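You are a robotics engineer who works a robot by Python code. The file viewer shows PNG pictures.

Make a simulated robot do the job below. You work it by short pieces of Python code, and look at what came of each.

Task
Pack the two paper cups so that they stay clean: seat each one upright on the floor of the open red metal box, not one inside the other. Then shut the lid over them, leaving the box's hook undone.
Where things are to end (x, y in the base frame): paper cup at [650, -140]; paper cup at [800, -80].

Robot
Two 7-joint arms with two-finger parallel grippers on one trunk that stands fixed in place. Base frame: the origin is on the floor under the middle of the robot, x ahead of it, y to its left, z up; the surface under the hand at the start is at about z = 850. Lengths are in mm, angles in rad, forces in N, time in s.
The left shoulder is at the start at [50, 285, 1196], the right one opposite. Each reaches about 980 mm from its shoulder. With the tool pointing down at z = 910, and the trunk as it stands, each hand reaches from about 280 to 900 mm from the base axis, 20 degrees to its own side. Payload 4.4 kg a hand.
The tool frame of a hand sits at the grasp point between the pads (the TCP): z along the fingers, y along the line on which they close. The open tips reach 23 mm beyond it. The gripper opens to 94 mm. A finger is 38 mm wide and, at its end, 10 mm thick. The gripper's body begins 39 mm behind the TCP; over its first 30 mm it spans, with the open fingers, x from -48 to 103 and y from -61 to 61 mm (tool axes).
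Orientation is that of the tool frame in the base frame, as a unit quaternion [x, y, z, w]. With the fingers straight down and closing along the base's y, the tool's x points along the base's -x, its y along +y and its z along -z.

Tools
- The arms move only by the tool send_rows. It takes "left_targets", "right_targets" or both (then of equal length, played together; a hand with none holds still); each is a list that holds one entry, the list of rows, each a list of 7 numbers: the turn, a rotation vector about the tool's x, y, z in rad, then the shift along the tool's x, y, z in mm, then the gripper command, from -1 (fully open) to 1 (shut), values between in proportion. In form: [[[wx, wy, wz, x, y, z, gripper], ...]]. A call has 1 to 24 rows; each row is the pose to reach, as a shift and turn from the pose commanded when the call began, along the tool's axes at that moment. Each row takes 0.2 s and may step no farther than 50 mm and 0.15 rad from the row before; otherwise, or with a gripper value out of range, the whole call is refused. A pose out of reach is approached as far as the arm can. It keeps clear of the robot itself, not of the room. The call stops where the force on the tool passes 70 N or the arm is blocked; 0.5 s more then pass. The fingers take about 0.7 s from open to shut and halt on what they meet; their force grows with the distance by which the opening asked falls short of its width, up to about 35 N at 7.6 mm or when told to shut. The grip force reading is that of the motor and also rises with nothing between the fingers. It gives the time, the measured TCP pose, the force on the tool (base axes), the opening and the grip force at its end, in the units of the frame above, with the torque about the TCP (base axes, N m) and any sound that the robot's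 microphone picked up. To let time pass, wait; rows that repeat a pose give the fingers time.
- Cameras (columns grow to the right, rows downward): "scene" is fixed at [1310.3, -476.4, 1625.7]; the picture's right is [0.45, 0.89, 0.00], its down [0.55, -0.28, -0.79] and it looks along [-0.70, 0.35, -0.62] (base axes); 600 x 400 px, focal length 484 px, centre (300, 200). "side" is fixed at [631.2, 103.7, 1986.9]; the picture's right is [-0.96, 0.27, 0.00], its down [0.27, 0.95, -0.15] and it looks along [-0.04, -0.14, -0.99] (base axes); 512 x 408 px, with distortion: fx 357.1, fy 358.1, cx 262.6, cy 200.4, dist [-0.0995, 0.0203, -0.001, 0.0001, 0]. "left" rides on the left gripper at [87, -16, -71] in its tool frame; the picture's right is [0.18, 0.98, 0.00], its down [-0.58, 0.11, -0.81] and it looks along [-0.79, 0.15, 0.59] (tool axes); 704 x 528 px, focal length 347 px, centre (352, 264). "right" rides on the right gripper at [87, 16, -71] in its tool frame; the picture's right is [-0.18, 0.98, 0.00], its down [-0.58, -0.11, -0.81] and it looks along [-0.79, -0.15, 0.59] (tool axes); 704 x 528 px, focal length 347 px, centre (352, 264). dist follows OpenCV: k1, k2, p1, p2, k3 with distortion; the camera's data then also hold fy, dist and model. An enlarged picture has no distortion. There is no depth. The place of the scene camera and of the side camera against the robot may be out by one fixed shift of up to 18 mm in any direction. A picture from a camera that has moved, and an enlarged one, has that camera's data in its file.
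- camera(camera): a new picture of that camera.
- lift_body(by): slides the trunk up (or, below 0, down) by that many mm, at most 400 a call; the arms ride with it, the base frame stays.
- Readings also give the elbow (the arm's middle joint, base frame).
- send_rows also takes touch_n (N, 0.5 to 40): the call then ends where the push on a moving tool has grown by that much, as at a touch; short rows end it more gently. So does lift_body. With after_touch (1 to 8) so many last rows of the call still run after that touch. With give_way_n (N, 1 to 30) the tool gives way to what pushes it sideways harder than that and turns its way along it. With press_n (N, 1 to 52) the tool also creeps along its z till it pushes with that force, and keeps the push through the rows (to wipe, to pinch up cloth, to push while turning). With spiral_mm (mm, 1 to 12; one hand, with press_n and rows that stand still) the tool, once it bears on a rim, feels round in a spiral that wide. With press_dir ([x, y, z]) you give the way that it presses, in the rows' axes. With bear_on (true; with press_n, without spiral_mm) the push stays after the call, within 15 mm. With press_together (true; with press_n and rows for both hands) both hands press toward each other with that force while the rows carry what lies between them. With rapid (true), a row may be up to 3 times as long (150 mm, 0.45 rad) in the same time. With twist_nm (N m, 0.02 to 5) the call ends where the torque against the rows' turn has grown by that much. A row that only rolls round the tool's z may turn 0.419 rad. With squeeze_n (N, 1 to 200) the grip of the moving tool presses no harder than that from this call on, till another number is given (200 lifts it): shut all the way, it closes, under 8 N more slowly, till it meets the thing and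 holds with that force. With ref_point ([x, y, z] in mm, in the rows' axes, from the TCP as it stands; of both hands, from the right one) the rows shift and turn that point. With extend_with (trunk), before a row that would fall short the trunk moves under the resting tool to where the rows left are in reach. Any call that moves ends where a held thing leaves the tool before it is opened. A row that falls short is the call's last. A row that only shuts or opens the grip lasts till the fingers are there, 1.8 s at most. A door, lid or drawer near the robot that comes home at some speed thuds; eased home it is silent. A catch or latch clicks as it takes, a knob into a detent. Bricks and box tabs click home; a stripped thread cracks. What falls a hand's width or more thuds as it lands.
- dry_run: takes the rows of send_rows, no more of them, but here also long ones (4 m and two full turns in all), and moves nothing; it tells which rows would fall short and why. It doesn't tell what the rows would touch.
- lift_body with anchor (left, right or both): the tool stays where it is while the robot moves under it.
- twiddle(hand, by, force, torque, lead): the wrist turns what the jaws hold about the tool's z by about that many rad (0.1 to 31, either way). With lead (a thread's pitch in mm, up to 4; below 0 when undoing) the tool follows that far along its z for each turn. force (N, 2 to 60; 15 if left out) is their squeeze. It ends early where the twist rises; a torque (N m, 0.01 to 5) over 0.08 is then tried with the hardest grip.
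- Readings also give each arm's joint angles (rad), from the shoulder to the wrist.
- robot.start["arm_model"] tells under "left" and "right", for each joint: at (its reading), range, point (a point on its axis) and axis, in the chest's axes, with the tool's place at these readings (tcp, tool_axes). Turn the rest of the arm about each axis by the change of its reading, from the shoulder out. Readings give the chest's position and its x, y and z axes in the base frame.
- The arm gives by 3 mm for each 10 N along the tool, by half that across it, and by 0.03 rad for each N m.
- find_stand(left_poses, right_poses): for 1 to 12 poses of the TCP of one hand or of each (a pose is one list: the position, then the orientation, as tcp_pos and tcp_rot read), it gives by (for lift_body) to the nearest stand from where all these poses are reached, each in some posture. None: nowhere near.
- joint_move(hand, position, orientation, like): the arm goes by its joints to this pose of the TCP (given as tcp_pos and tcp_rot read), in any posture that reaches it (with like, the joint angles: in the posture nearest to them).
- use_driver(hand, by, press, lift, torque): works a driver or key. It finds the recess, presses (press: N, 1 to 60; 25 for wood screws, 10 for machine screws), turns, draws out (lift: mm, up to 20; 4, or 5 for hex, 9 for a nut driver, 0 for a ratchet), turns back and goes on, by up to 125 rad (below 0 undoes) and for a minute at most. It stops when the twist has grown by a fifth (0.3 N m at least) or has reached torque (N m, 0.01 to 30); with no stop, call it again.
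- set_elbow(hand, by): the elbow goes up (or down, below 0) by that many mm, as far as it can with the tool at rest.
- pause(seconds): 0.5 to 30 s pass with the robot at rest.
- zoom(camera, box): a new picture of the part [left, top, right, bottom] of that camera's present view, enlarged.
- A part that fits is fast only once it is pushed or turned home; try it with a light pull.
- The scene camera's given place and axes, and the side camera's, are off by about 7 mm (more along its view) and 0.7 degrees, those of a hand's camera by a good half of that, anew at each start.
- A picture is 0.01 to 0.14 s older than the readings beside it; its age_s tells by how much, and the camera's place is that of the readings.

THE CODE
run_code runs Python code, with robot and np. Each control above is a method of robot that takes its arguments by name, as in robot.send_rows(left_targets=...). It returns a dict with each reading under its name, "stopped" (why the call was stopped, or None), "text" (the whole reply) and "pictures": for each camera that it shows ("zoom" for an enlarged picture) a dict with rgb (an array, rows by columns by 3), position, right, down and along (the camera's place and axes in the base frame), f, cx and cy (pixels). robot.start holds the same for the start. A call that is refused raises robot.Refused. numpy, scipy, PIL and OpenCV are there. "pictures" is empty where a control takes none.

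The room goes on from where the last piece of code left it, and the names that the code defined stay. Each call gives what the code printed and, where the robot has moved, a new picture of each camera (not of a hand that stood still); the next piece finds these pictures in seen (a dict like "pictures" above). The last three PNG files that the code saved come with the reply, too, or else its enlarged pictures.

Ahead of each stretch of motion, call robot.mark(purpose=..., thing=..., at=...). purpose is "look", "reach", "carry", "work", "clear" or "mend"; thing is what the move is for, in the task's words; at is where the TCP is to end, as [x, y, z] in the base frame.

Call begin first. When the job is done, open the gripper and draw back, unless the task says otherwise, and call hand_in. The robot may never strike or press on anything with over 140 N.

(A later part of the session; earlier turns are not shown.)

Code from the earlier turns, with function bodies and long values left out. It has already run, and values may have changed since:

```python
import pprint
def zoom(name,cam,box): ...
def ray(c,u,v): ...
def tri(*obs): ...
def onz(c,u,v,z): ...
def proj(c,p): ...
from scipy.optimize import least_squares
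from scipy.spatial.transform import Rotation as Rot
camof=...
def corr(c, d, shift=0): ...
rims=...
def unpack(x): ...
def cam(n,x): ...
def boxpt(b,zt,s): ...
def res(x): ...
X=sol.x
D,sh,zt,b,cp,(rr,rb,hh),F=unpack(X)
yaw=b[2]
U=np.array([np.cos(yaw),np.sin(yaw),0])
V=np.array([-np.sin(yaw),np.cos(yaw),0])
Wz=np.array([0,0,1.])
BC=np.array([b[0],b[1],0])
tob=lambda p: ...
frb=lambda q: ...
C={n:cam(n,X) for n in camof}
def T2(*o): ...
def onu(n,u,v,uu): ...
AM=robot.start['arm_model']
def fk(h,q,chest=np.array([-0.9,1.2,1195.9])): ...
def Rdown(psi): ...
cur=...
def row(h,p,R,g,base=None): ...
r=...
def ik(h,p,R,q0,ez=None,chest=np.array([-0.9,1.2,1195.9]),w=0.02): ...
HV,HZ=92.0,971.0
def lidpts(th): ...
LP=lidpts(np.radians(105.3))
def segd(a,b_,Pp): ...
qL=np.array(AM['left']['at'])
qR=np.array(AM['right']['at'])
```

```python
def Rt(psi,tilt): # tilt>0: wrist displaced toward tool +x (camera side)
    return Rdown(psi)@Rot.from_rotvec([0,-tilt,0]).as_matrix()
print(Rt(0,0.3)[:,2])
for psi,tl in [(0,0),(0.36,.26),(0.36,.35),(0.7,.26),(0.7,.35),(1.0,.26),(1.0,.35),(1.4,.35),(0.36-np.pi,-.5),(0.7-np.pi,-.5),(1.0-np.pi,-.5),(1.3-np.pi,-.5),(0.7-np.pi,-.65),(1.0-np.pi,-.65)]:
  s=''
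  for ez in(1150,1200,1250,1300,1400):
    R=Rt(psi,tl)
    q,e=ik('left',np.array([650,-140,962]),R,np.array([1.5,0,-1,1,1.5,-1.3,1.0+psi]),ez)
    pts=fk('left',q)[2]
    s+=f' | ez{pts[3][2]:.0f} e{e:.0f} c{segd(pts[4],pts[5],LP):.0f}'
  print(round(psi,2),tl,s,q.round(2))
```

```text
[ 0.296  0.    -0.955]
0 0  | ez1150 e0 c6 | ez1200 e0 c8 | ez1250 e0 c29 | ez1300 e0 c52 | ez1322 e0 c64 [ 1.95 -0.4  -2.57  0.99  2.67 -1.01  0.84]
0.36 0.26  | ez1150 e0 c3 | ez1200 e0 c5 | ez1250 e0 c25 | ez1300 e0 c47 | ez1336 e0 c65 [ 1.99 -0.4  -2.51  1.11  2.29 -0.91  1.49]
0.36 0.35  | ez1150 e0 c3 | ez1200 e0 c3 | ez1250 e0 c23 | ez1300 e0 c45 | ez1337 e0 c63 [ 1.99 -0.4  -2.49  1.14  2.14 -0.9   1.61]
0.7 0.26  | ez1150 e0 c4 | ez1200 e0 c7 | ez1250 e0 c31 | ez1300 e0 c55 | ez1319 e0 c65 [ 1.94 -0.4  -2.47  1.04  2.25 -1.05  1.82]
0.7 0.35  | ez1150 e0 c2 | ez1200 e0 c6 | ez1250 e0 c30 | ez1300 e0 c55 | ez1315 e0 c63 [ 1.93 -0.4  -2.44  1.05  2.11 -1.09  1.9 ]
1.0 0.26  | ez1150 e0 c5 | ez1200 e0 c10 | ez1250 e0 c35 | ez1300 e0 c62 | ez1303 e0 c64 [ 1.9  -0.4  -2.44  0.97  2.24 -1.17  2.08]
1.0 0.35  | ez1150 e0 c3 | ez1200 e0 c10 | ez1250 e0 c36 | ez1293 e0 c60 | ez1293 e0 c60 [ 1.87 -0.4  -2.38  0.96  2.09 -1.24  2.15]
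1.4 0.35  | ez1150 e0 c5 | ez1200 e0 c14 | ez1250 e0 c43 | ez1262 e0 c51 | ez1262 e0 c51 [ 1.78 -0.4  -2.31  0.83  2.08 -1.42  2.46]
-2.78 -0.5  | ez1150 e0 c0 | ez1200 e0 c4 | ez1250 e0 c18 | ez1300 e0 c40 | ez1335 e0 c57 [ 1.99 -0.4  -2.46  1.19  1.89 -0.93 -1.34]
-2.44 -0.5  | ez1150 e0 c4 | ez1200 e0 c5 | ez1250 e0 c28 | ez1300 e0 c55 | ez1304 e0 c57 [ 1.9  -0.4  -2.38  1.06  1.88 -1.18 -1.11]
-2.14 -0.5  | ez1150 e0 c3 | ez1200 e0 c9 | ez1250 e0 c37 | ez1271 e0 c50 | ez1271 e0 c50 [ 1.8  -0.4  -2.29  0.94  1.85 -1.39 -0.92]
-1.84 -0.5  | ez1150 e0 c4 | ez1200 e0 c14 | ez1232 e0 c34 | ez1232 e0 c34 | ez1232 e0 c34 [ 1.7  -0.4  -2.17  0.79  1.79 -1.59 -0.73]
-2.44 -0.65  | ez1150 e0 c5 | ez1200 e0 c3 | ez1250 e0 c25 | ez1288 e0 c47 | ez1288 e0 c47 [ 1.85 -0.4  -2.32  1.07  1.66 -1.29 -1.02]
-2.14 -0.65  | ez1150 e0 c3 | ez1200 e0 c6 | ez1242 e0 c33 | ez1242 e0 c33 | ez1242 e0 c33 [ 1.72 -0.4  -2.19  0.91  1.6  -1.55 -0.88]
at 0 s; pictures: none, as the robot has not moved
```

```python
c=C['scene0']
print('post foot',onz(c,505,148,850),'rail',onz(c,600,200,850))
pf=onz(c,505,148,850)
for zz in(1000,1100,1200,1250,1300):print(zz,proj(c,[pf[0],pf[1],zz]))
print('table edge',onz(c,0,314,850),onz(c,230,238,850),onz(c,495,145,850))
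c=C['side0']
print('laptop',onz(c,130,50,850),onz(c,50,75,850),onz(c,130,50,1000),'tray',onz(c,75,92,860),onz(c,108,292,860))
zoom('frame','scene',[420,0,600,220])
for p,psi in(([675,317,1011],0),([675,317,962],0),([675,317,1300],0),([660,90,1300],0),([650,-140,1300],0),([650,-140,1100],0)):
  for ez in(1150,1220,1300,1400):
    q,e=ik('left',np.array(p),Rdown(psi),qL,ez);pts=fk('left',q)[2];print(p,ez,round(e,1),q.round(2),pts[3].round(),round(segd(pts[4],pts[5],LP)))
```

```text
post foot [523.029 611.969 850.   ] rail [813.123 637.094 850.   ]
1000 [519.255 101.093]
1100 [529.934  65.953]
1200 [541.725  27.154]
1250 [548.094   6.2  ]
1300 [554.812 -15.906]
table edge [ 499.696 -712.841  850.   ] [ 506.827 -236.383  850.   ] [497.214 598.599 850.   ]
laptop [ 888.956 -691.103  850.   ] [1185.106 -678.658  850.   ] [ 854.219 -585.251 1000.   ] tray [1101.218 -582.146  860.   ] [1113.346   98.497  860.   ]
frame (400, 600, 3) 879.4 54.5 363.6
[675, 317, 1011] 1150 0.0 [ 1.41  0.77 -1.39  1.5   1.45 -1.63  0.72] [ 361.  564. 1150.] 259
[675, 317, 1011] 1220 0.0 [ 1.66  0.77 -1.76  1.5   1.64 -1.45  0.72] [ 363.  564. 1220.] 259
[675, 317, 1011] 1300 0.0 [ 1.92  0.69 -2.17  1.5   1.88 -1.23  0.68] [ 368.  540. 1300.] 259
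[675, 317, 1011] 1400 0.0 [ 2.13  0.51 -2.57  1.5   2.2  -1.    0.55] [ 373.  482. 1378.] 259
[675, 317, 962] 1150 0.0 [ 1.42  0.77 -1.52  1.49  1.47 -1.51  0.72] [ 361.  564. 1150.] 258
[675, 317, 962] 1220 0.0 [ 1.67  0.75 -1.89  1.49  1.66 -1.32  0.72] [ 369.  557. 1220.] 258
[675, 317, 962] 1300 0.0 [ 1.91  0.64 -2.3   1.49  1.93 -1.1   0.66] [ 380.  523. 1300.] 258
[675, 317, 962] 1400 0.0 [ 2.04  0.51 -2.57  1.49  2.16 -0.94  0.57] [ 388.  480. 1351.] 258
[675, 317, 1300] 1150 0.0 [ 1.84  0.66 -1.34  1.28  1.67 -2.01  0.67] [ 380.  527. 1291.] 411
[675, 317, 1300] 1220 0.0 [ 1.84  0.66 -1.34  1.28  1.67 -2.01  0.67] [ 380.  527. 1291.] 411
[675, 317, 1300] 1300 0.0 [ 1.87  0.66 -1.39  1.28  1.71 -1.98  0.67] [ 376.  529. 1300.] 411
[675, 317, 1300] 1400 0.0 [ 2.22  0.63 -1.99  1.28  2.06 -1.7   0.58] [ 334.  518. 1400.] 411
[660, 90, 1300] 1150 0.0 [ 1.79  0.28 -1.24  1.22  1.65 -2.01  1.  ] [ 447.  383. 1291.] 311
[660, 90, 1300] 1220 0.0 [ 1.79  0.28 -1.24  1.22  1.65 -2.01  1.  ] [ 447.  383. 1292.] 311
[660, 90, 1300] 1300 0.0 [ 1.81  0.29 -1.28  1.22  1.68 -1.98  0.99] [ 444.  386. 1300.] 314
[660, 90, 1300] 1400 0.0 [ 2.11  0.3  -1.78  1.22  2.07 -1.7   0.9 ] [ 402.  390. 1400.] 324
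[650, -140, 1300] 1150 0.0 [ 1.8  -0.28 -1.09  0.71  1.4  -2.01  1.  ] [ 436.  155. 1296.] 221
[650, -140, 1300] 1220 0.0 [ 1.8  -0.28 -1.09  0.71  1.4  -2.01  1.  ] [ 436.  155. 1296.] 221
[650, -140, 1300] 1300 0.0 [ 1.81 -0.27 -1.12  0.71  1.43 -1.99  1.  ] [ 435.  157. 1300.] 224
[650, -140, 1300] 1400 0.0 [ 2.12 -0.25 -1.9   0.71  2.26 -1.69  0.91] [ 395.  163. 1400.] 295
[650, -140, 1100] 1150 0.0 [ 1.44 -0.18 -1.14  1.    1.2  -1.87  1.09] [ 456.  192. 1150.] 67
[650, -140, 1100] 1220 0.0 [ 1.62 -0.13 -1.47  1.    1.57 -1.68  1.13] [ 462.  211. 1220.] 101
[650, -140, 1100] 1300 0.0 [ 1.84 -0.15 -1.85  1.    1.97 -1.46  1.09] [ 448.  204. 1300.] 133
[650, -140, 1100] 1400 0.0 [ 2.17 -0.39 -2.54  1.    2.82 -1.17  0.77] [ 376.  117. 1400.] 167
at 0 s; pictures: 025_zoom.png
```

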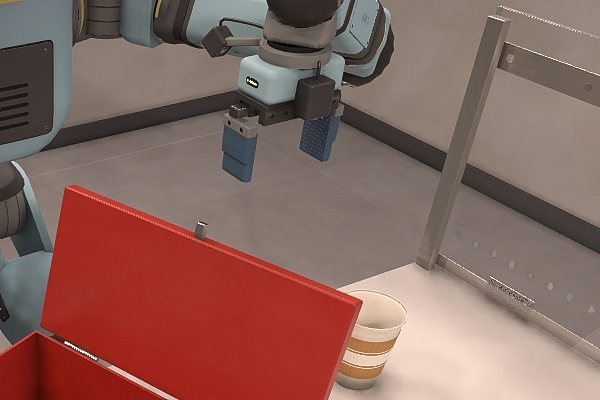

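```python
zoom('lap','side',[5,0,205,160]);camof['lap']='side'
zoom('lapr','right',[0,130,320,370]);camof['lapr']='right'
```

```text
lap (410, 512, 3) 826.1 645.6 501.4
lapr (528, 704, 3) 764.3 774.4 294.8
at 0 s; pictures: 026_zoom.png, 027_zoom.png
```

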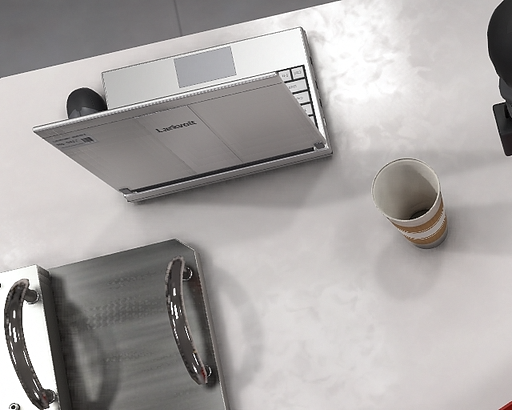

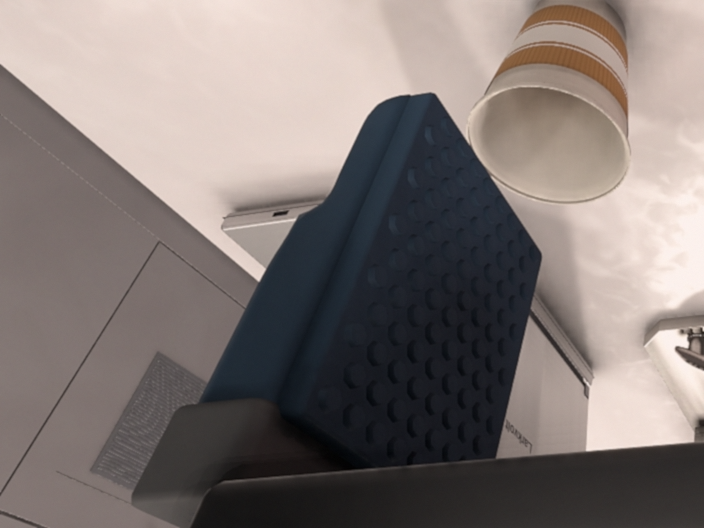

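```python
from scipy.spatial.transform import Slerp
from scipy.interpolate import CubicSpline
last={}
def show(r,h):
    print(r['stopped'],{k:v for k,v in r.items() if k.startswith(h) or k in('clock','chest position') or 'sound' in k})
def meas(r,h):return np.array(r[h+'_tcp_pos']),Rot.from_quat(r[h+'_tcp_rot']).as_matrix()
def bez(ctrl,n,ease=True):
    ctrl=np.array(ctrl,float);ts=np.linspace(0,1,400);pts=[]
    for t in ts:
        c=ctrl.copy()
        while len(c)>1:c=c[:-1]*(1-t)+c[1:]*t
        pts.append(c[0])
    return resample(np.array(pts),n,ease)
def prof(n,ease=True):
    w=np.ones(n)
    if ease:
        for i,a in enumerate((0.4,0.75)):w[i]=min(w[i],a)
        for i,a in enumerate((0.25,0.55,0.85)):w[-1-i]=min(w[-1-i],a)
    return np.cumsum(w)/w.sum()
def resample(pts,n,ease=True):
    s=np.r_[0,np.cumsum(np.linalg.norm(np.diff(pts,axis=0),axis=1))];f=prof(n,ease)
    return np.array([np.interp(f*s[-1],s,pts[:,k]) for k in range(3)]).T,f
def poses(h,pts,f,R1,g):
    sl=Slerp([0,1],Rot.from_matrix([cur[h][1],R1]))
    gs=np.broadcast_to(g,len(pts))
    return [(p,sl(min(1,t)).as_matrix(),float(gg)) for p,t,gg in zip(pts,f,gs)]
def go(dry=False,**kw):
    ps={h:kw.pop(h) for h in('left','right') if h in kw}
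    tg={h+'_targets':[[row(h,*x) for x in ps[h]]] for h in ps}
    if dry:
        r=robot.dry_run(**tg);print(r['text']);return r
    r=robot.send_rows(**tg,**kw)
    for h in ps:
        cur[h]=(np.array(ps[h][-1][0],float),ps[h][-1][1]) if r['stopped'] is None else meas(r,h)
        show(r,h)
    last['r']=r
    return r
p0=cur['right'][0];p1=np.array([778.7,-524.2,1012])
pts,f=bez([p0,[720,-474,1170],[778.7,-524.2,1100],p1],10)
ps=poses('right',pts,f,Rdown(-0.45),-1)
print(np.linalg.norm(np.diff(np.r_[[p0],pts],axis=0),axis=1))
r=go(dry=True,right=ps)
if 'every row' in r['text']:
    robot.mark(purpose='reach',thing='paper cup',at=p1.tolist())
    r=go(right=ps);print(r['text'])
```

```text
[17.818 33.408 44.539 44.532 44.518 44.487 44.423 37.747 24.468 11.134]
every row is in reach
None {'clock': 2.5, 'right_tcp_pos': [777.4, -523.5, 1013.2], 'right_tcp_rot': [0.221, 0.975, 0.0, -0.001], 'right_wrist_force': [-0.8, -0.6, -0.1], 'right_torque': [0.02, 0.04, 0.0], 'right_grip_width': 94.0, 'right_gripper_force': 0.1, 'right_joint angles': [1.487, 0.723, -1.44, 0.834, -1.667, 1.585, -2.588], 'right_elbow': [376.1, -547.3, 1173.9], "right joints allow a turn about the tool's z of": [5.585, -0.349], 'chest position': [-0.5, 0.8, 1196.8]}
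clock: 2.5
left_tcp_pos: [648.3, 140.1, 1213.7]
left_tcp_rot: [0.0, 1.0, 0.0, 0.0]
left_wrist_force: [0.6, -1.3, 0.1]
left_torque: [-0.03, 0.02, 0.0]
left_grip_width: 93.9
left_gripper_force: 0.0
left_joint angles: [1.58, 0.421, -1.14, 1.447, 1.524, -2.002, 1.019]
left_elbow: [441.7, 441.0, 1208.1]
right_tcp_pos: [777.4, -523.5, 1013.2]
right_tcp_rot: [0.221, 0.975, 0.0, -0.001]
right_wrist_force: [-0.8, -0.6, -0.1]
right_torque: [0.02, 0.04, 0.0]
right_grip_width: 94.0
right_gripper_force: 0.1
right_joint angles: [1.487, 0.723, -1.44, 0.834, -1.667, 1.585, -2.588]
right_elbow: [376.1, -547.3, 1173.9]
right joints allow a turn about the tool's z of: [5.585, -0.349]
trunk travel left (down, up): [-275.0, 288.0]
chest position: [-0.5, 0.8, 1196.8]
chest axes: [[1.0, 0.0, 0.0], [0.0, 1.0, -0.0001], [0.0, 0.0001, 1.0]]
at 2 s; pictures: scene, right, side
```

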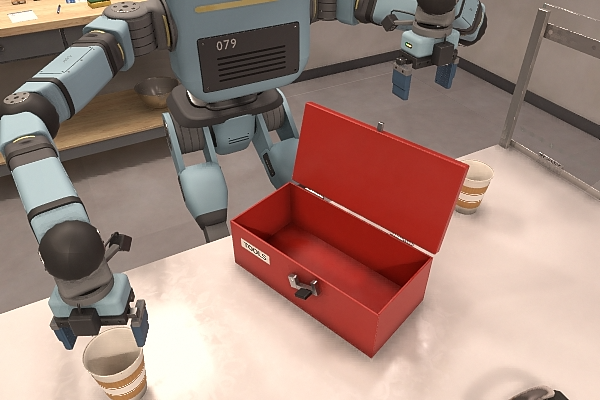

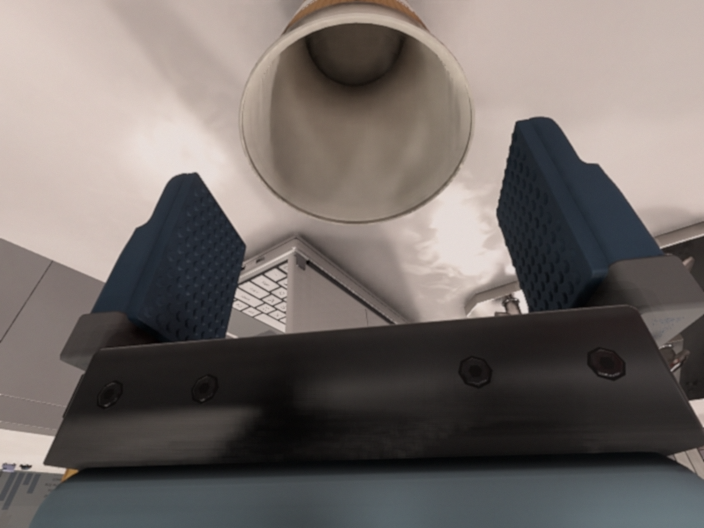

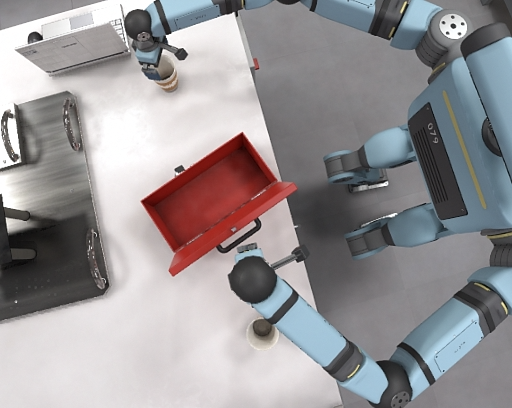

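```python
print({a:b_ for a,b_ in seen['right'].items() if a!='rgb'})
H1=dict(seen['right'])
zoom('r1','right',[196,0,516,240]);zoom('r1a','right',[40,160,360,480]);zoom('r1b','right',[420,100,704,460])
```

```text
{'position': array([ 704.8, -473.6, 1085.6]), 'right': array([0.59 , 0.808, 0.002]), 'down': array([ 0.477, -0.35 ,  0.806]), 'along': array([ 0.652, -0.475, -0.592]), 'f': 347.4, 'cx': 352.0, 'cy': 264.0, 'age_s': 0.024}
r1 (528, 704, 3) 764.3 343.2 580.8
r1a (528, 704, 3) 573.2 580.8 171.6
r1b (528, 704, 3) 509.5 187.7 240.5
at 2 s; pictures: 031_zoom.png, 032_zoom.png, 033_zoom.png
```

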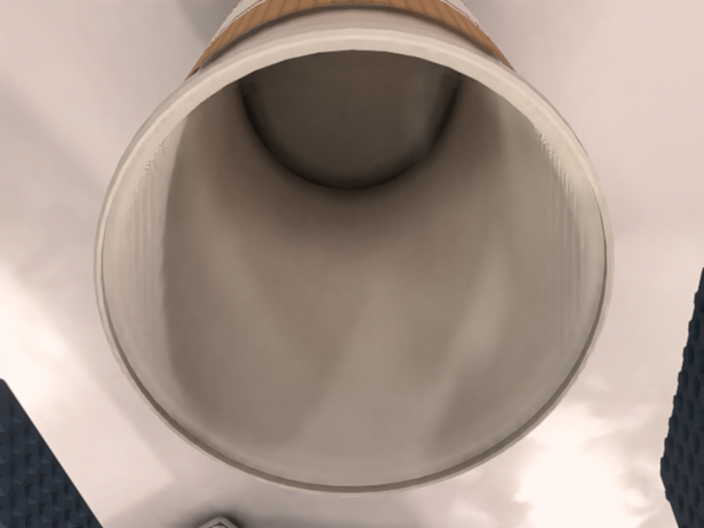

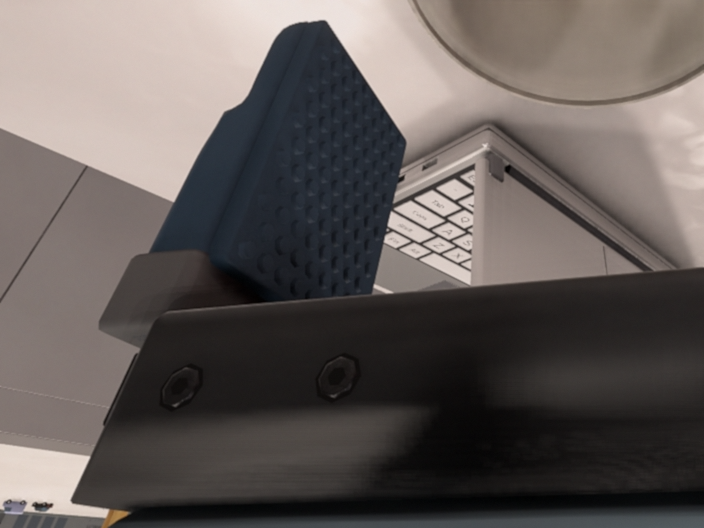

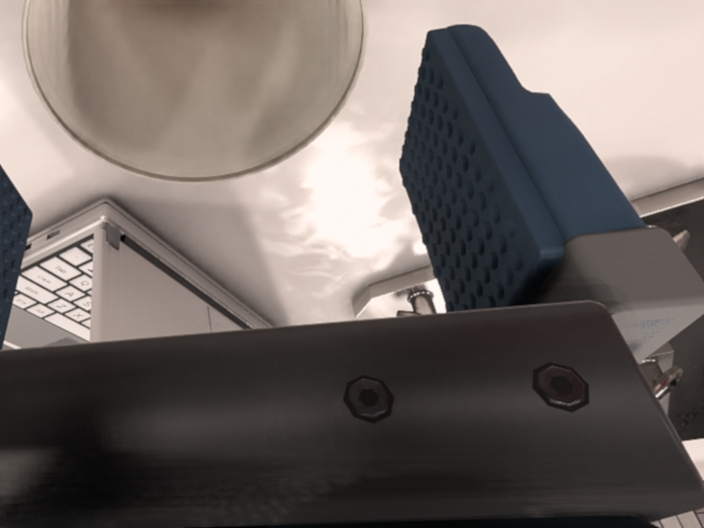

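```python
for n in('r1','r1a','r1b'):camof[n]='right'
toolpose={}
for n in('r1','r1a','r1b'):toolpose[n]=meas(r,'right')
rims['R'].append(('r1',[(95,265),(103,205),(135,137),(190,80),(270,40),(350,28),(440,39),(510,70),(570,128),(604,190),(615,255),(603,325),(565,395),(490,458),(420,484),(350,492),(270,482),(190,445),(135,388),(104,325)]))
pairs=[(('r1a',181,387),('r1b',561,387),None),(('r1a',338,377),('r1b',369,398),None),(('r1a',325,21),('r1b',429,31),(18,47,22.5)),(('r1a',406,143),('r1b',400,168),(-18,47,22.5)),(('r1a',226,111),('r1b',549,94),None)]
def toolray(c,n,u,v,mir):
    o,d=ray(c,u,v);p,R=toolpose[n];M=np.array([1,mir,1]);return (R.T@(o-p))*M,(R.T@d)*M
def pairres(x,verbose=False):
    r=[]
    for a,b_,k in pairs:
        o1,d1=toolray(cam(a[0],x),*a,-1);o2,d2=toolray(cam(b_[0],x),*b_,1)
        nn=np.cross(d1,d2);nn/=np.linalg.norm(nn);r.append((o1-o2)@nn/0.3)
        M1=np.eye(3)-np.outer(d1,d1);M2=np.eye(3)-np.outer(d2,d2);p=np.linalg.solve(M1+M2,M1@o1+M2@o2)
        if verbose:print(p,r[-1])
        if k is not None:
            r+=list(M1@(np.array(k)-o1)/1.0)+list(M2@(np.array(k)-o2)/1.0)
    return np.array(r)
pairres(np.zeros_like(X),True)
res2=lambda x:np.r_[res(x),pairres(x)]
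sol=least_squares(res2,X,x_scale='jac');X=sol.x
print(sol.cost);pprint.pprint(unpack(X));pairres(X,True)
def fitrim(n,pts,zz):
    c=cam(n,X);Q=np.array([onz(c,u,v,zz)[:2] for u,v in pts])
    s=least_squares(lambda a:np.linalg.norm(Q-a[:2],axis=1)-a[2],np.r_[Q.mean(0),45])
    p,R=toolpose[n];return s.x,R.T@(np.r_[s.x[:2],zz]-p),s.fun.std()
for zz in(958,961,964):print(zz,fitrim('r1',rims['R'][-1][1],zz))
```

```text
[ 31.811  41.06  -54.205] 0.2399477232507207
[ 31.321  22.758 -53.985] -0.04534116777248174
[23.078 50.011 19.674] 0.31811843672592766
[-14.304  49.504  18.243] -0.7585120840481273
[23.265 62.895 -2.691] 1.5868068210247412
26.97861136278435
({'left': array([-1.359, -0.095,  0.106,  0.001, -0.002, -0.003]),
  'right': array([ 0.167, -0.589, 10.59 ,  0.006,  0.006, -0.001]),
  'scene': array([ 2.793,  3.321,  4.931, -0.003,  0.011,  0.015]),
  'side': array([ 1.493, -2.196, -0.372,  0.003,  0.007, -0.016])},
 array([ -1.503,   2.202, -11.265]),
 np.float64(849.9033684115464),
 array([ 722.274, -107.514,    0.361,  358.801,  177.81 ,  119.41 ]),
 array([ 779.275, -524.33 ,  674.166,  317.297]),
 array([ 44.848,  29.875, 110.89 ]),
 array([[ 669.286,   33.705, 1157.945],
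       [ 505.253,  -38.008, 1144.474],
       [ 839.344,   87.34 , 1147.108],
       [ 834.518,  102.516, 1140.923],
       [ 796.629, -200.996,  935.726]]))
[ 27.156  38.472 -48.284] 0.7551182305333782
[ 27.146  21.141 -48.224] 0.2482201490939101
[17.982 47.936 23.005] -0.30507727352983716
[-19.093  48.048  22.907] -0.8899486022627683
[17.854 60.471  1.77 ] 1.0852076707705514
958 (array([ 780.691, -525.2  ,   45.601]), array([-3.81 , -0.09 , 55.193]), np.float64(0.20133850851035698))
961 (array([ 778.974, -524.035,   44.469]), array([-1.753,  0.219, 52.197]), np.float64(0.19634089663651239))
964 (array([ 777.257, -522.871,   43.337]), array([ 0.304,  0.528, 49.2  ]), np.float64(0.19134328476265733))
at 2 s; pictures: none, as the robot has not moved
```

```python
p1=np.array([779.9,-524.6,958.5])
robot.mark(purpose='reach',thing='paper cup',at=p1.tolist())
p0=cur['right'][0]
pts=np.array([[779.9,-524.6,z_] for z_ in(998,985,972,963,958.5)])
r=go(right=poses('right',pts,np.ones(5),cur['right'][1],-1),touch_n=3)
if r['stopped'] is None:
    r=go(right=[(*cur['right'],1)],squeeze_n=5)
```

```text
None {'clock': 5.0, 'right_tcp_pos': [778.9, -526.5, 959.5], 'right_tcp_rot': [0.221, 0.975, 0.001, 0.0], 'right_wrist_force': [0.2, -0.3, 0.3], 'right_torque': [-0.01, 0.0, 0.02], 'right_grip_width': 94.0, 'right_gripper_force': 0.1, 'right_joint angles': [1.419, 0.702, -1.445, 0.794, -1.672, 1.508, -2.608], 'right_elbow': [382.8, -541.9, 1149.3], "right joints allow a turn about the tool's z of": [5.585, -0.349], 'chest position': [-0.5, 0.7, 1196.8]}
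None {'clock': 6.1, 'right_tcp_pos': [779.0, -526.4, 959.7], 'right_tcp_rot': [0.221, 0.975, 0.001, 0.0], 'right_wrist_force': [0.9, 0.1, -1.0], 'right_mean force': [-0.05, -0.04, 0.08], 'right_torque': [-0.02, 0.01, 0.03], 'right_grip_width': 86.2, 'right_gripper_force': 2.4, 'right_joint angles': [1.419, 0.702, -1.445, 0.794, -1.672, 1.508, -2.606], 'right_elbow': [382.8, -541.9, 1149.3], "right joints allow a turn about the tool's z of": [5.585, -0.349], 'chest position': [-0.5, 0.8, 1196.8]}
at 6 s; pictures: scene, right, side
```

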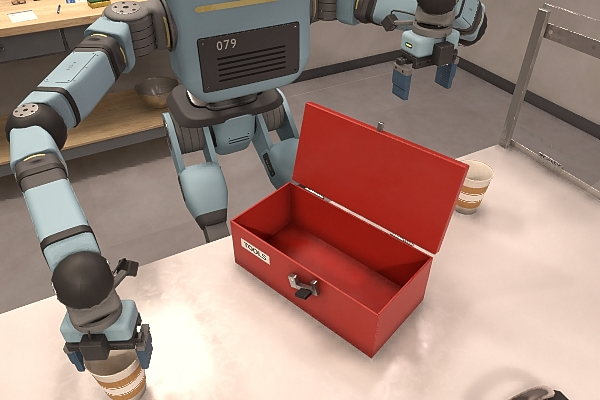

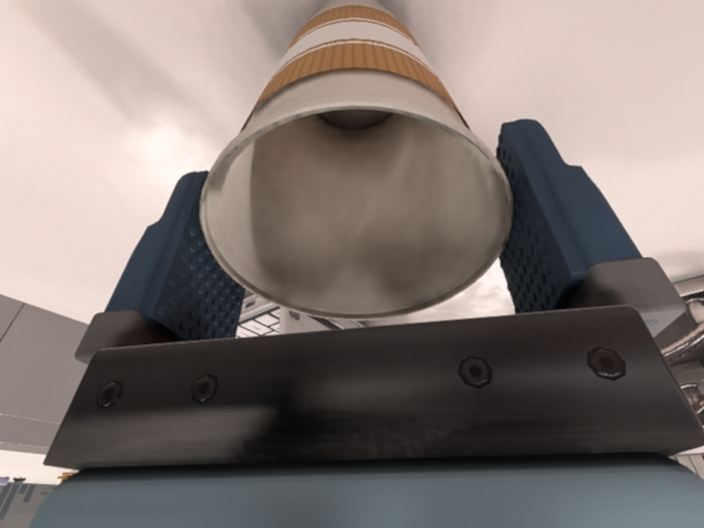

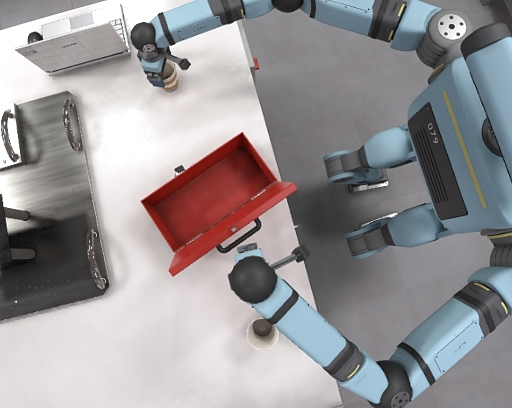

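```python
def rounded(wp,rad):
    wp=np.array(wp,float);out=[wp[0]]
    for i in range(1,len(wp)-1):
        a,c,d=wp[i-1],wp[i],wp[i+1];ri,ro=rad[i-1]
        s=c+(a-c)/np.linalg.norm(a-c)*ri;e=c+(d-c)/np.linalg.norm(d-c)*ro
        for t in np.linspace(0,1,60):out.append((1-t)**2*s+2*t*(1-t)*c+t*t*e)
    out.append(wp[-1]);return np.array(out)
p0=cur['right'][0];p1=np.array([800,-80,980.])
path=rounded([p0,[p0[0],p0[1],1130],[800,-80,1130],p1],[(150,200),(75,85)])
pts,f=resample(path,20)
ff=np.clip((f-0.08)/0.7,0,1)
ps=poses('right',pts,ff,Rdown(0.1),1)
print(np.linalg.norm(np.diff(np.r_[[p0],pts],axis=0),axis=1));print(np.array([tob(p)-[0,0,110] for p in pts]).round())
r=go(dry=True,right=ps)
if 'every row' in r['text']:
    robot.mark(purpose='carry',thing='paper cup',at=[800,-80,963])
    r=go(right=ps)
```

```text
[15.094 28.284 37.637 37.579 37.586 37.648 37.694 37.716 37.726 37.736 37.736 37.736 37.736 37.676 37.194 37.253 37.623 32.076 20.755  9.434]
[[ -93. -410.  864.]
 [ -92. -409.  892.]
 [ -89. -402.  929.]
 [ -82. -385.  961.]
 [ -71. -359.  987.]
 [ -58. -328. 1004.]
 [ -43. -295. 1014.]
 [ -29. -261. 1019.]
 [ -14. -226. 1020.]
 [   1. -191. 1020.]
 [  16. -156. 1020.]
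 [  31. -122. 1020.]
 [  46.  -87. 1020.]
 [  61.  -53. 1018.]
 [  74.  -22. 1002.]
 [  81.   -5.  970.]
 [  82.   -1.  932.]
 [  82.   -1.  900.]
 [  82.   -1.  879.]
 [  82.   -1.  870.]]
every row is in reach
None {'clock': 10.7, 'right_tcp_pos': [800.8, -79.9, 981.1], 'right_tcp_rot': [-0.051, 0.999, -0.001, 0.001], 'right_wrist_force': [0.4, -0.3, -0.3], 'right_torque': [0.01, 0.0, -0.03], 'right_grip_width': 78.5, 'right_gripper_force': 5.1, 'right_joint angles': [1.471, 0.094, -1.508, 0.74, -1.679, 1.532, -2.599], 'right_elbow': [468.1, -307.1, 1159.1], "right joints allow a turn about the tool's z of": [5.585, -0.349], 'chest position': [0.3, 0.7, 1199.6]}
at 11 s; pictures: scene, right, side
```

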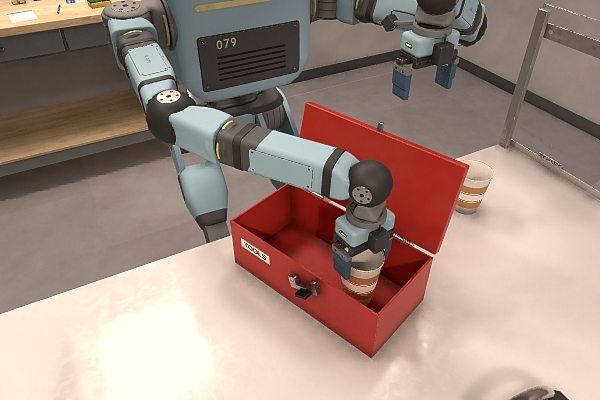

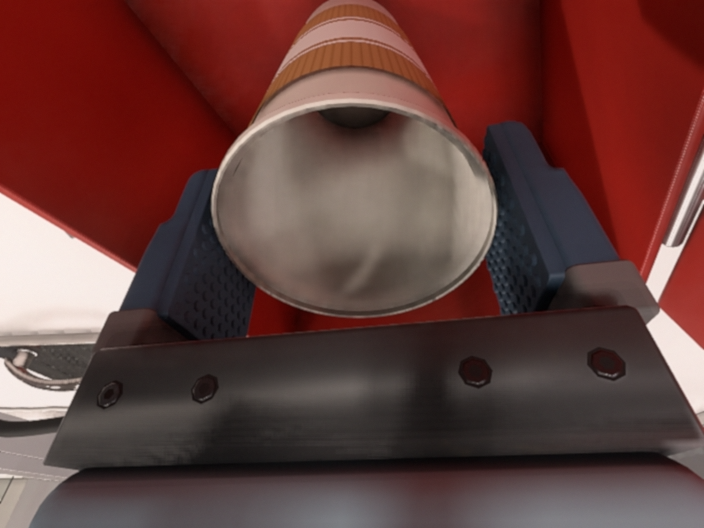

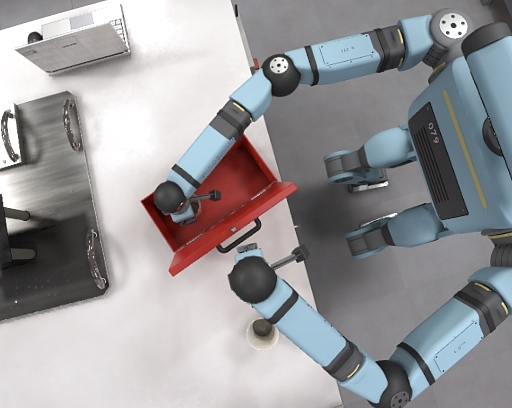

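```python
zs=[975,970,966.5,965,963.7,962.4,961.1,959.8,958.5,957.2]
pts=np.array([[800,-80,z_] for z_ in zs])
r=go(right=poses('right',pts,np.ones(len(zs)),cur['right'][1],1),touch_n=2,squeeze_n=3)
print(r['text'])
```

```text
stopped in row 5 (right hand): the force on the tool changed by as much as was asked; the commanded pose now lies on the row's line, as far along as the tool got {'clock': 12.2, 'right_tcp_pos': [800.3, -79.5, 965.6], 'right_tcp_rot': [-0.051, 0.999, -0.001, 0.001], 'right_wrist_force': [-0.7, -0.2, 0.4], 'right_torque': [0.02, 0.0, 0.0], 'right_grip_width': 78.5, 'right_gripper_force': 5.4, 'right_joint angles': [1.456, 0.087, -1.515, 0.724, -1.684, 1.515, -2.604], 'right_elbow': [465.0, -302.0, 1152.8], "right joints allow a turn about the tool's z of": [5.585, -0.349], 'chest position': [0.3, 0.7, 1199.6]}
clock: 12.2
left_tcp_pos: [648.3, 140.2, 1213.6]
left_tcp_rot: [0.0, 1.0, 0.0, 0.0]
left_wrist_force: [0.0, 0.9, -0.3]
left_torque: [0.01, -0.02, 0.02]
left_grip_width: 93.9
left_gripper_force: 0.1
left_joint angles: [1.571, 0.419, -1.133, 1.45, 1.515, -2.005, 1.019]
left_elbow: [442.1, 438.0, 1207.4]
right_tcp_pos: [800.3, -79.5, 965.6]
right_tcp_rot: [-0.051, 0.999, -0.001, 0.001]
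right_wrist_force: [-0.7, -0.2, 0.4]
right_torque: [0.02, 0.0, 0.0]
right_grip_width: 78.5
right_gripper_force: 5.4
right_joint angles: [1.456, 0.087, -1.515, 0.724, -1.684, 1.515, -2.604]
right_elbow: [465.0, -302.0, 1152.8]
right joints allow a turn about the tool's z of: [5.585, -0.349]
trunk travel left (down, up): [-279.0, 284.0]
chest position: [0.3, 0.7, 1199.6]
chest axes: [[1.0, 0.0, 0.0], [0.0, 1.0, 0.0], [0.0, 0.0, 1.0]]
stopped in row 5 (right hand): the force on the tool changed by as much as was asked; the commanded pose now lies on the row's line, as far along as the tool got
at 12 s; pictures: scene, right, side
```

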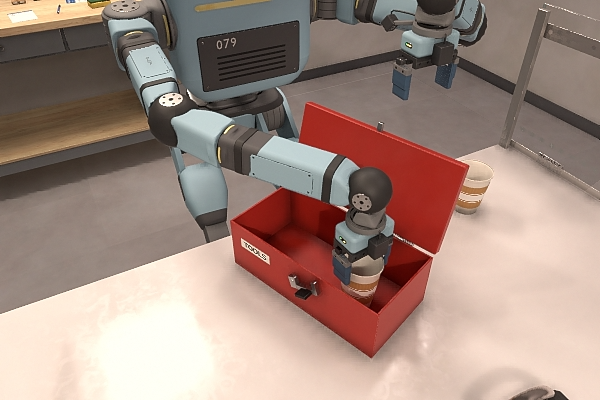

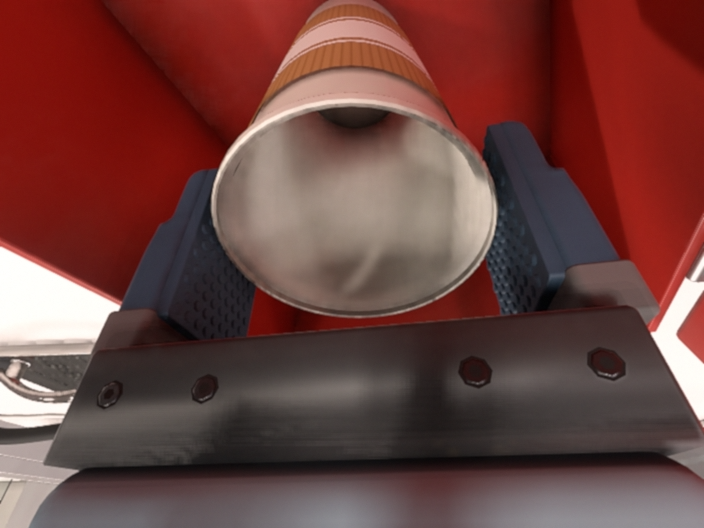

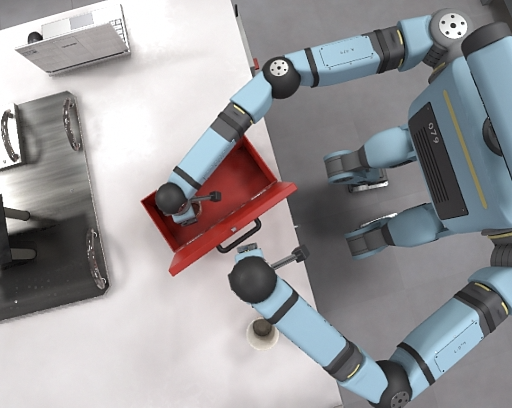

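```python
robot.mark(purpose='clear',thing='paper cup',at=[800,-80,965])
r=go(right=[(*cur['right'],-1)])
def zoomh(name,h,box):
    zoom(name,h,box);camof[name]=h;toolpose[name]=meas(last['r'],h)
zoomh('r2','right',[160,60,560,360])
```

```text
None {'clock': 13.1, 'right_tcp_pos': [800.3, -79.6, 965.6], 'right_tcp_rot': [-0.051, 0.999, -0.001, 0.001], 'right_wrist_force': [-0.5, -0.3, -0.3], 'right_mean force': [-0.07, -0.13, 0.05], 'right_torque': [0.0, 0.01, -0.02], 'right_grip_width': 93.8, 'right_gripper_force': 0.0, 'right_joint angles': [1.456, 0.087, -1.515, 0.726, -1.684, 1.515, -2.604], 'right_elbow': [465.0, -302.0, 1152.8], "right joints allow a turn about the tool's z of": [5.585, -0.349], 'chest position': [0.3, 0.7, 1199.6]}
r2 (528, 704, 3) 611.4 337.9 359.0
at 13 s; pictures: scene, right, side, 043_zoom.png
```

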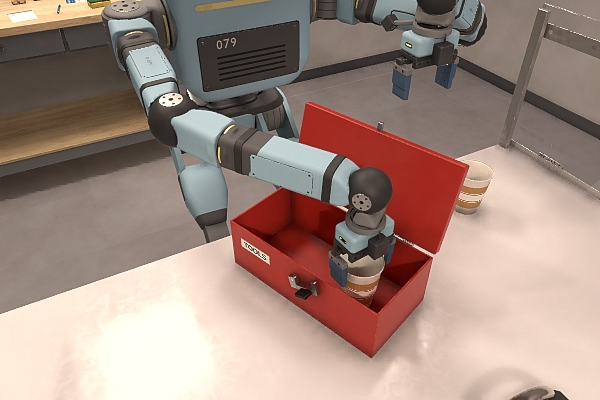

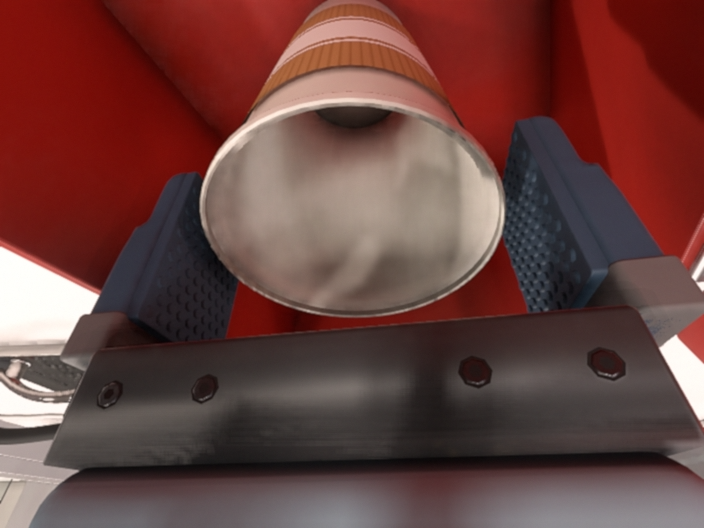

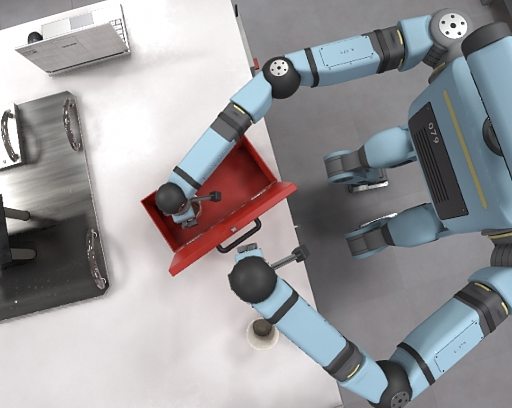

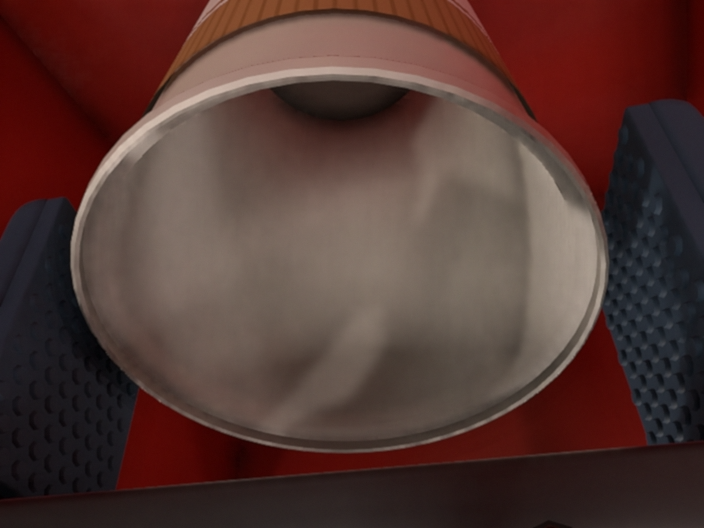

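```python
p0=cur['right'][0].copy();p1=np.array([640,-400,1110.])
path=rounded([p0+[0,0,42],p0+[0,0,120],p1],[(70,120)])
pts2,f=resample(path,11)
pts=np.r_[[p0+[0,0,8],p0+[0,0,22],p0+[0,0,42]],pts2];ff=np.r_[0,0,0,np.clip((f-0.1)/0.9,0,1)]
ps=poses('right',pts,ff,Rdown(-0.1),-1)
print(np.linalg.norm(np.diff(np.r_[[p0],pts],axis=0),axis=1));print(np.array([tob(p) for p in pts]).round())
r=go(dry=True,right=ps)
if 'every row' in r['text']:
    robot.mark(purpose='clear',thing='paper cup',at=p1.tolist())
    r=go(right=ps)
    zoom('s3','scene',[220,170,460,370]);camof['s3']='scene'
    zoom('t3','side',[130,125,310,285]);camof['t3']='side'
```

```text
[ 8.    14.    20.    18.439 34.116 45.649 46.058 46.139 46.147 46.147 46.147 39.225 25.381 11.537]
[[  83.   -1.  974.]
 [  83.   -1.  988.]
 [  83.   -1. 1008.]
 [  82.   -2. 1026.]
 [  72.  -11. 1057.]
 [  44.  -37. 1081.]
 [  11.  -68. 1092.]
 [ -23.  -99. 1095.]
 [ -57. -130. 1099.]
 [ -90. -162. 1102.]
 [-124. -193. 1105.]
 [-153. -220. 1107.]
 [-171. -237. 1109.]
 [-180. -245. 1110.]]
every row is in reach
None {'clock': 16.2, 'right_tcp_pos': [638.1, -400.9, 1110.8], 'right_tcp_rot': [0.051, 0.999, 0.003, 0.0], 'right_wrist_force': [0.8, 0.8, 0.4], 'right_torque': [0.0, 0.0, 0.03], 'right_grip_width': 93.8, 'right_gripper_force': 0.0, 'right_joint angles': [1.571, 0.956, -1.398, 1.587, -1.566, 1.74, -2.409], 'right_elbow': [309.4, -614.5, 1203.7], "right joints allow a turn about the tool's z of": [5.411, -0.524], 'chest position': [0.2, 0.5, 1199.6]}
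s3 (400, 600, 3) 967.4 220.0 60.0
t3 (410, 512, 3) 899.4 366.1 192.5
at 16 s; pictures: scene, right, side, 047_zoom.png, 048_zoom.png
```

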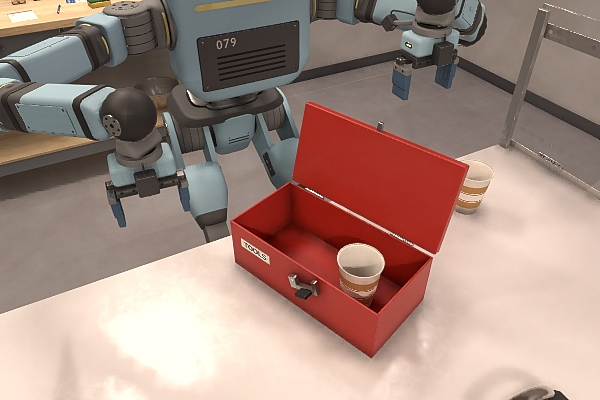

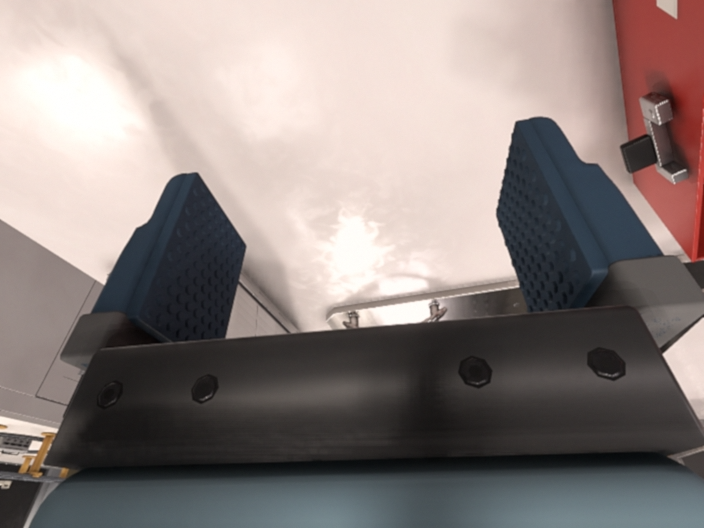

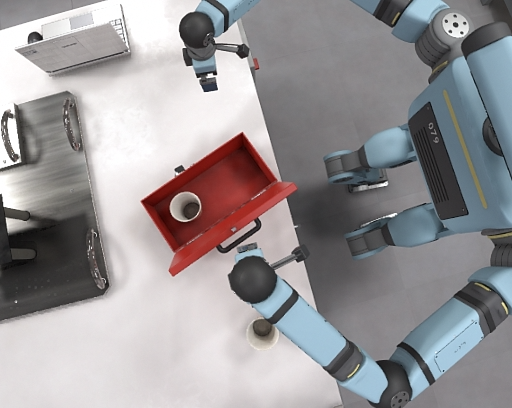

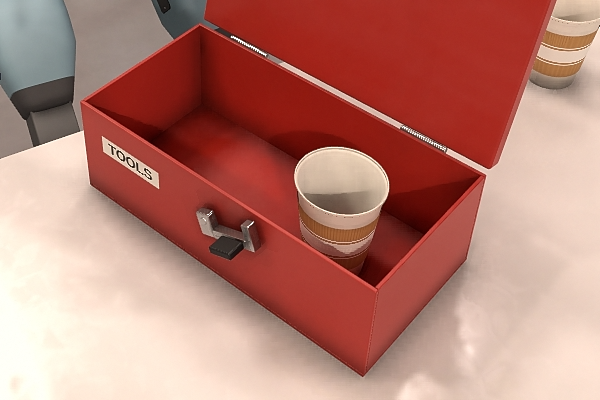

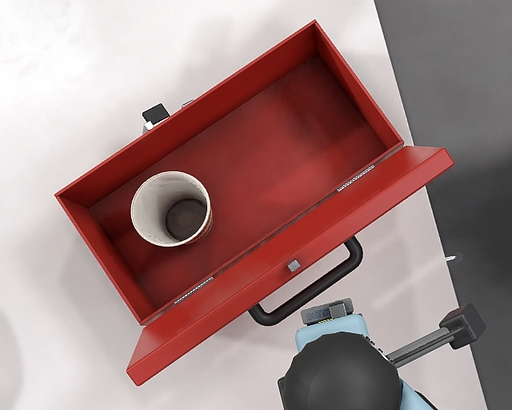

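```python
C={n:cam(n,X) for n in camof}
print(tri((C['s3'],342,181),(C['t3'],171,209)))
D,sh,zt,b,cp,(rr,rb,hh),F=unpack(X)
p0=cur['left'][0];p1=np.array([cp[2],cp[3],1012])
path=rounded([p0,[cp[2],cp[3],1120],p1],[(120,70)])
pts,f=resample(path,9)
ps=poses('left',pts,f,Rdown(0),-1)
print(np.linalg.norm(np.diff(np.r_[[p0],pts],axis=0),axis=1));print(pts.round())
r=go(dry=True,left=ps)
if 'every row' in r['text']:
    robot.mark(purpose='reach',thing='paper cup',at=p1.tolist())
    r=go(left=ps)
    zoomh('l1','left',[188,0,508,240]);zoomh('l1a','left',[0,100,360,460]);zoomh('l1b','left',[344,160,664,480])
```

```text
(array([798.8, -79.8, 963.8]), [0.3, 0.3])
[17.239 32.323 43.096 43.067 43.015 42.862 36.398 23.703 10.774]
[[ 651.  155. 1206.]
 [ 655.  184. 1191.]
 [ 660.  221. 1171.]
 [ 665.  257. 1147.]
 [ 670.  289. 1119.]
 [ 673.  311. 1082.]
 [ 674.  317. 1046.]
 [ 674.  317. 1023.]
 [ 674.  317. 1012.]]
every row is in reach
None {'clock': 18.4, 'left_tcp_pos': [674.3, 316.3, 1011.0], 'left_tcp_rot': [0.0, 1.0, 0.0, 0.0], 'left_wrist_force': [0.1, -0.8, 1.1], 'left_torque': [0.01, 0.03, -0.05], 'left_grip_width': 93.9, 'left_gripper_force': 0.0, 'left_joint angles': [1.491, 0.782, -1.511, 1.51, 1.513, -1.571, 0.724], 'left_elbow': [360.0, 565.0, 1177.2], "left joints allow a turn about the tool's z of": [3.665, -2.269], 'chest position': [0.2, 0.4, 1198.4]}
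l1 (528, 704, 3) 764.3 360.8 580.8
l1a (528, 704, 3) 509.5 516.3 240.5
l1b (528, 704, 3) 573.2 123.2 171.6
at 18 s; pictures: scene, left, side, 052_zoom.png, 053_zoom.png, 054_zoom.png
```

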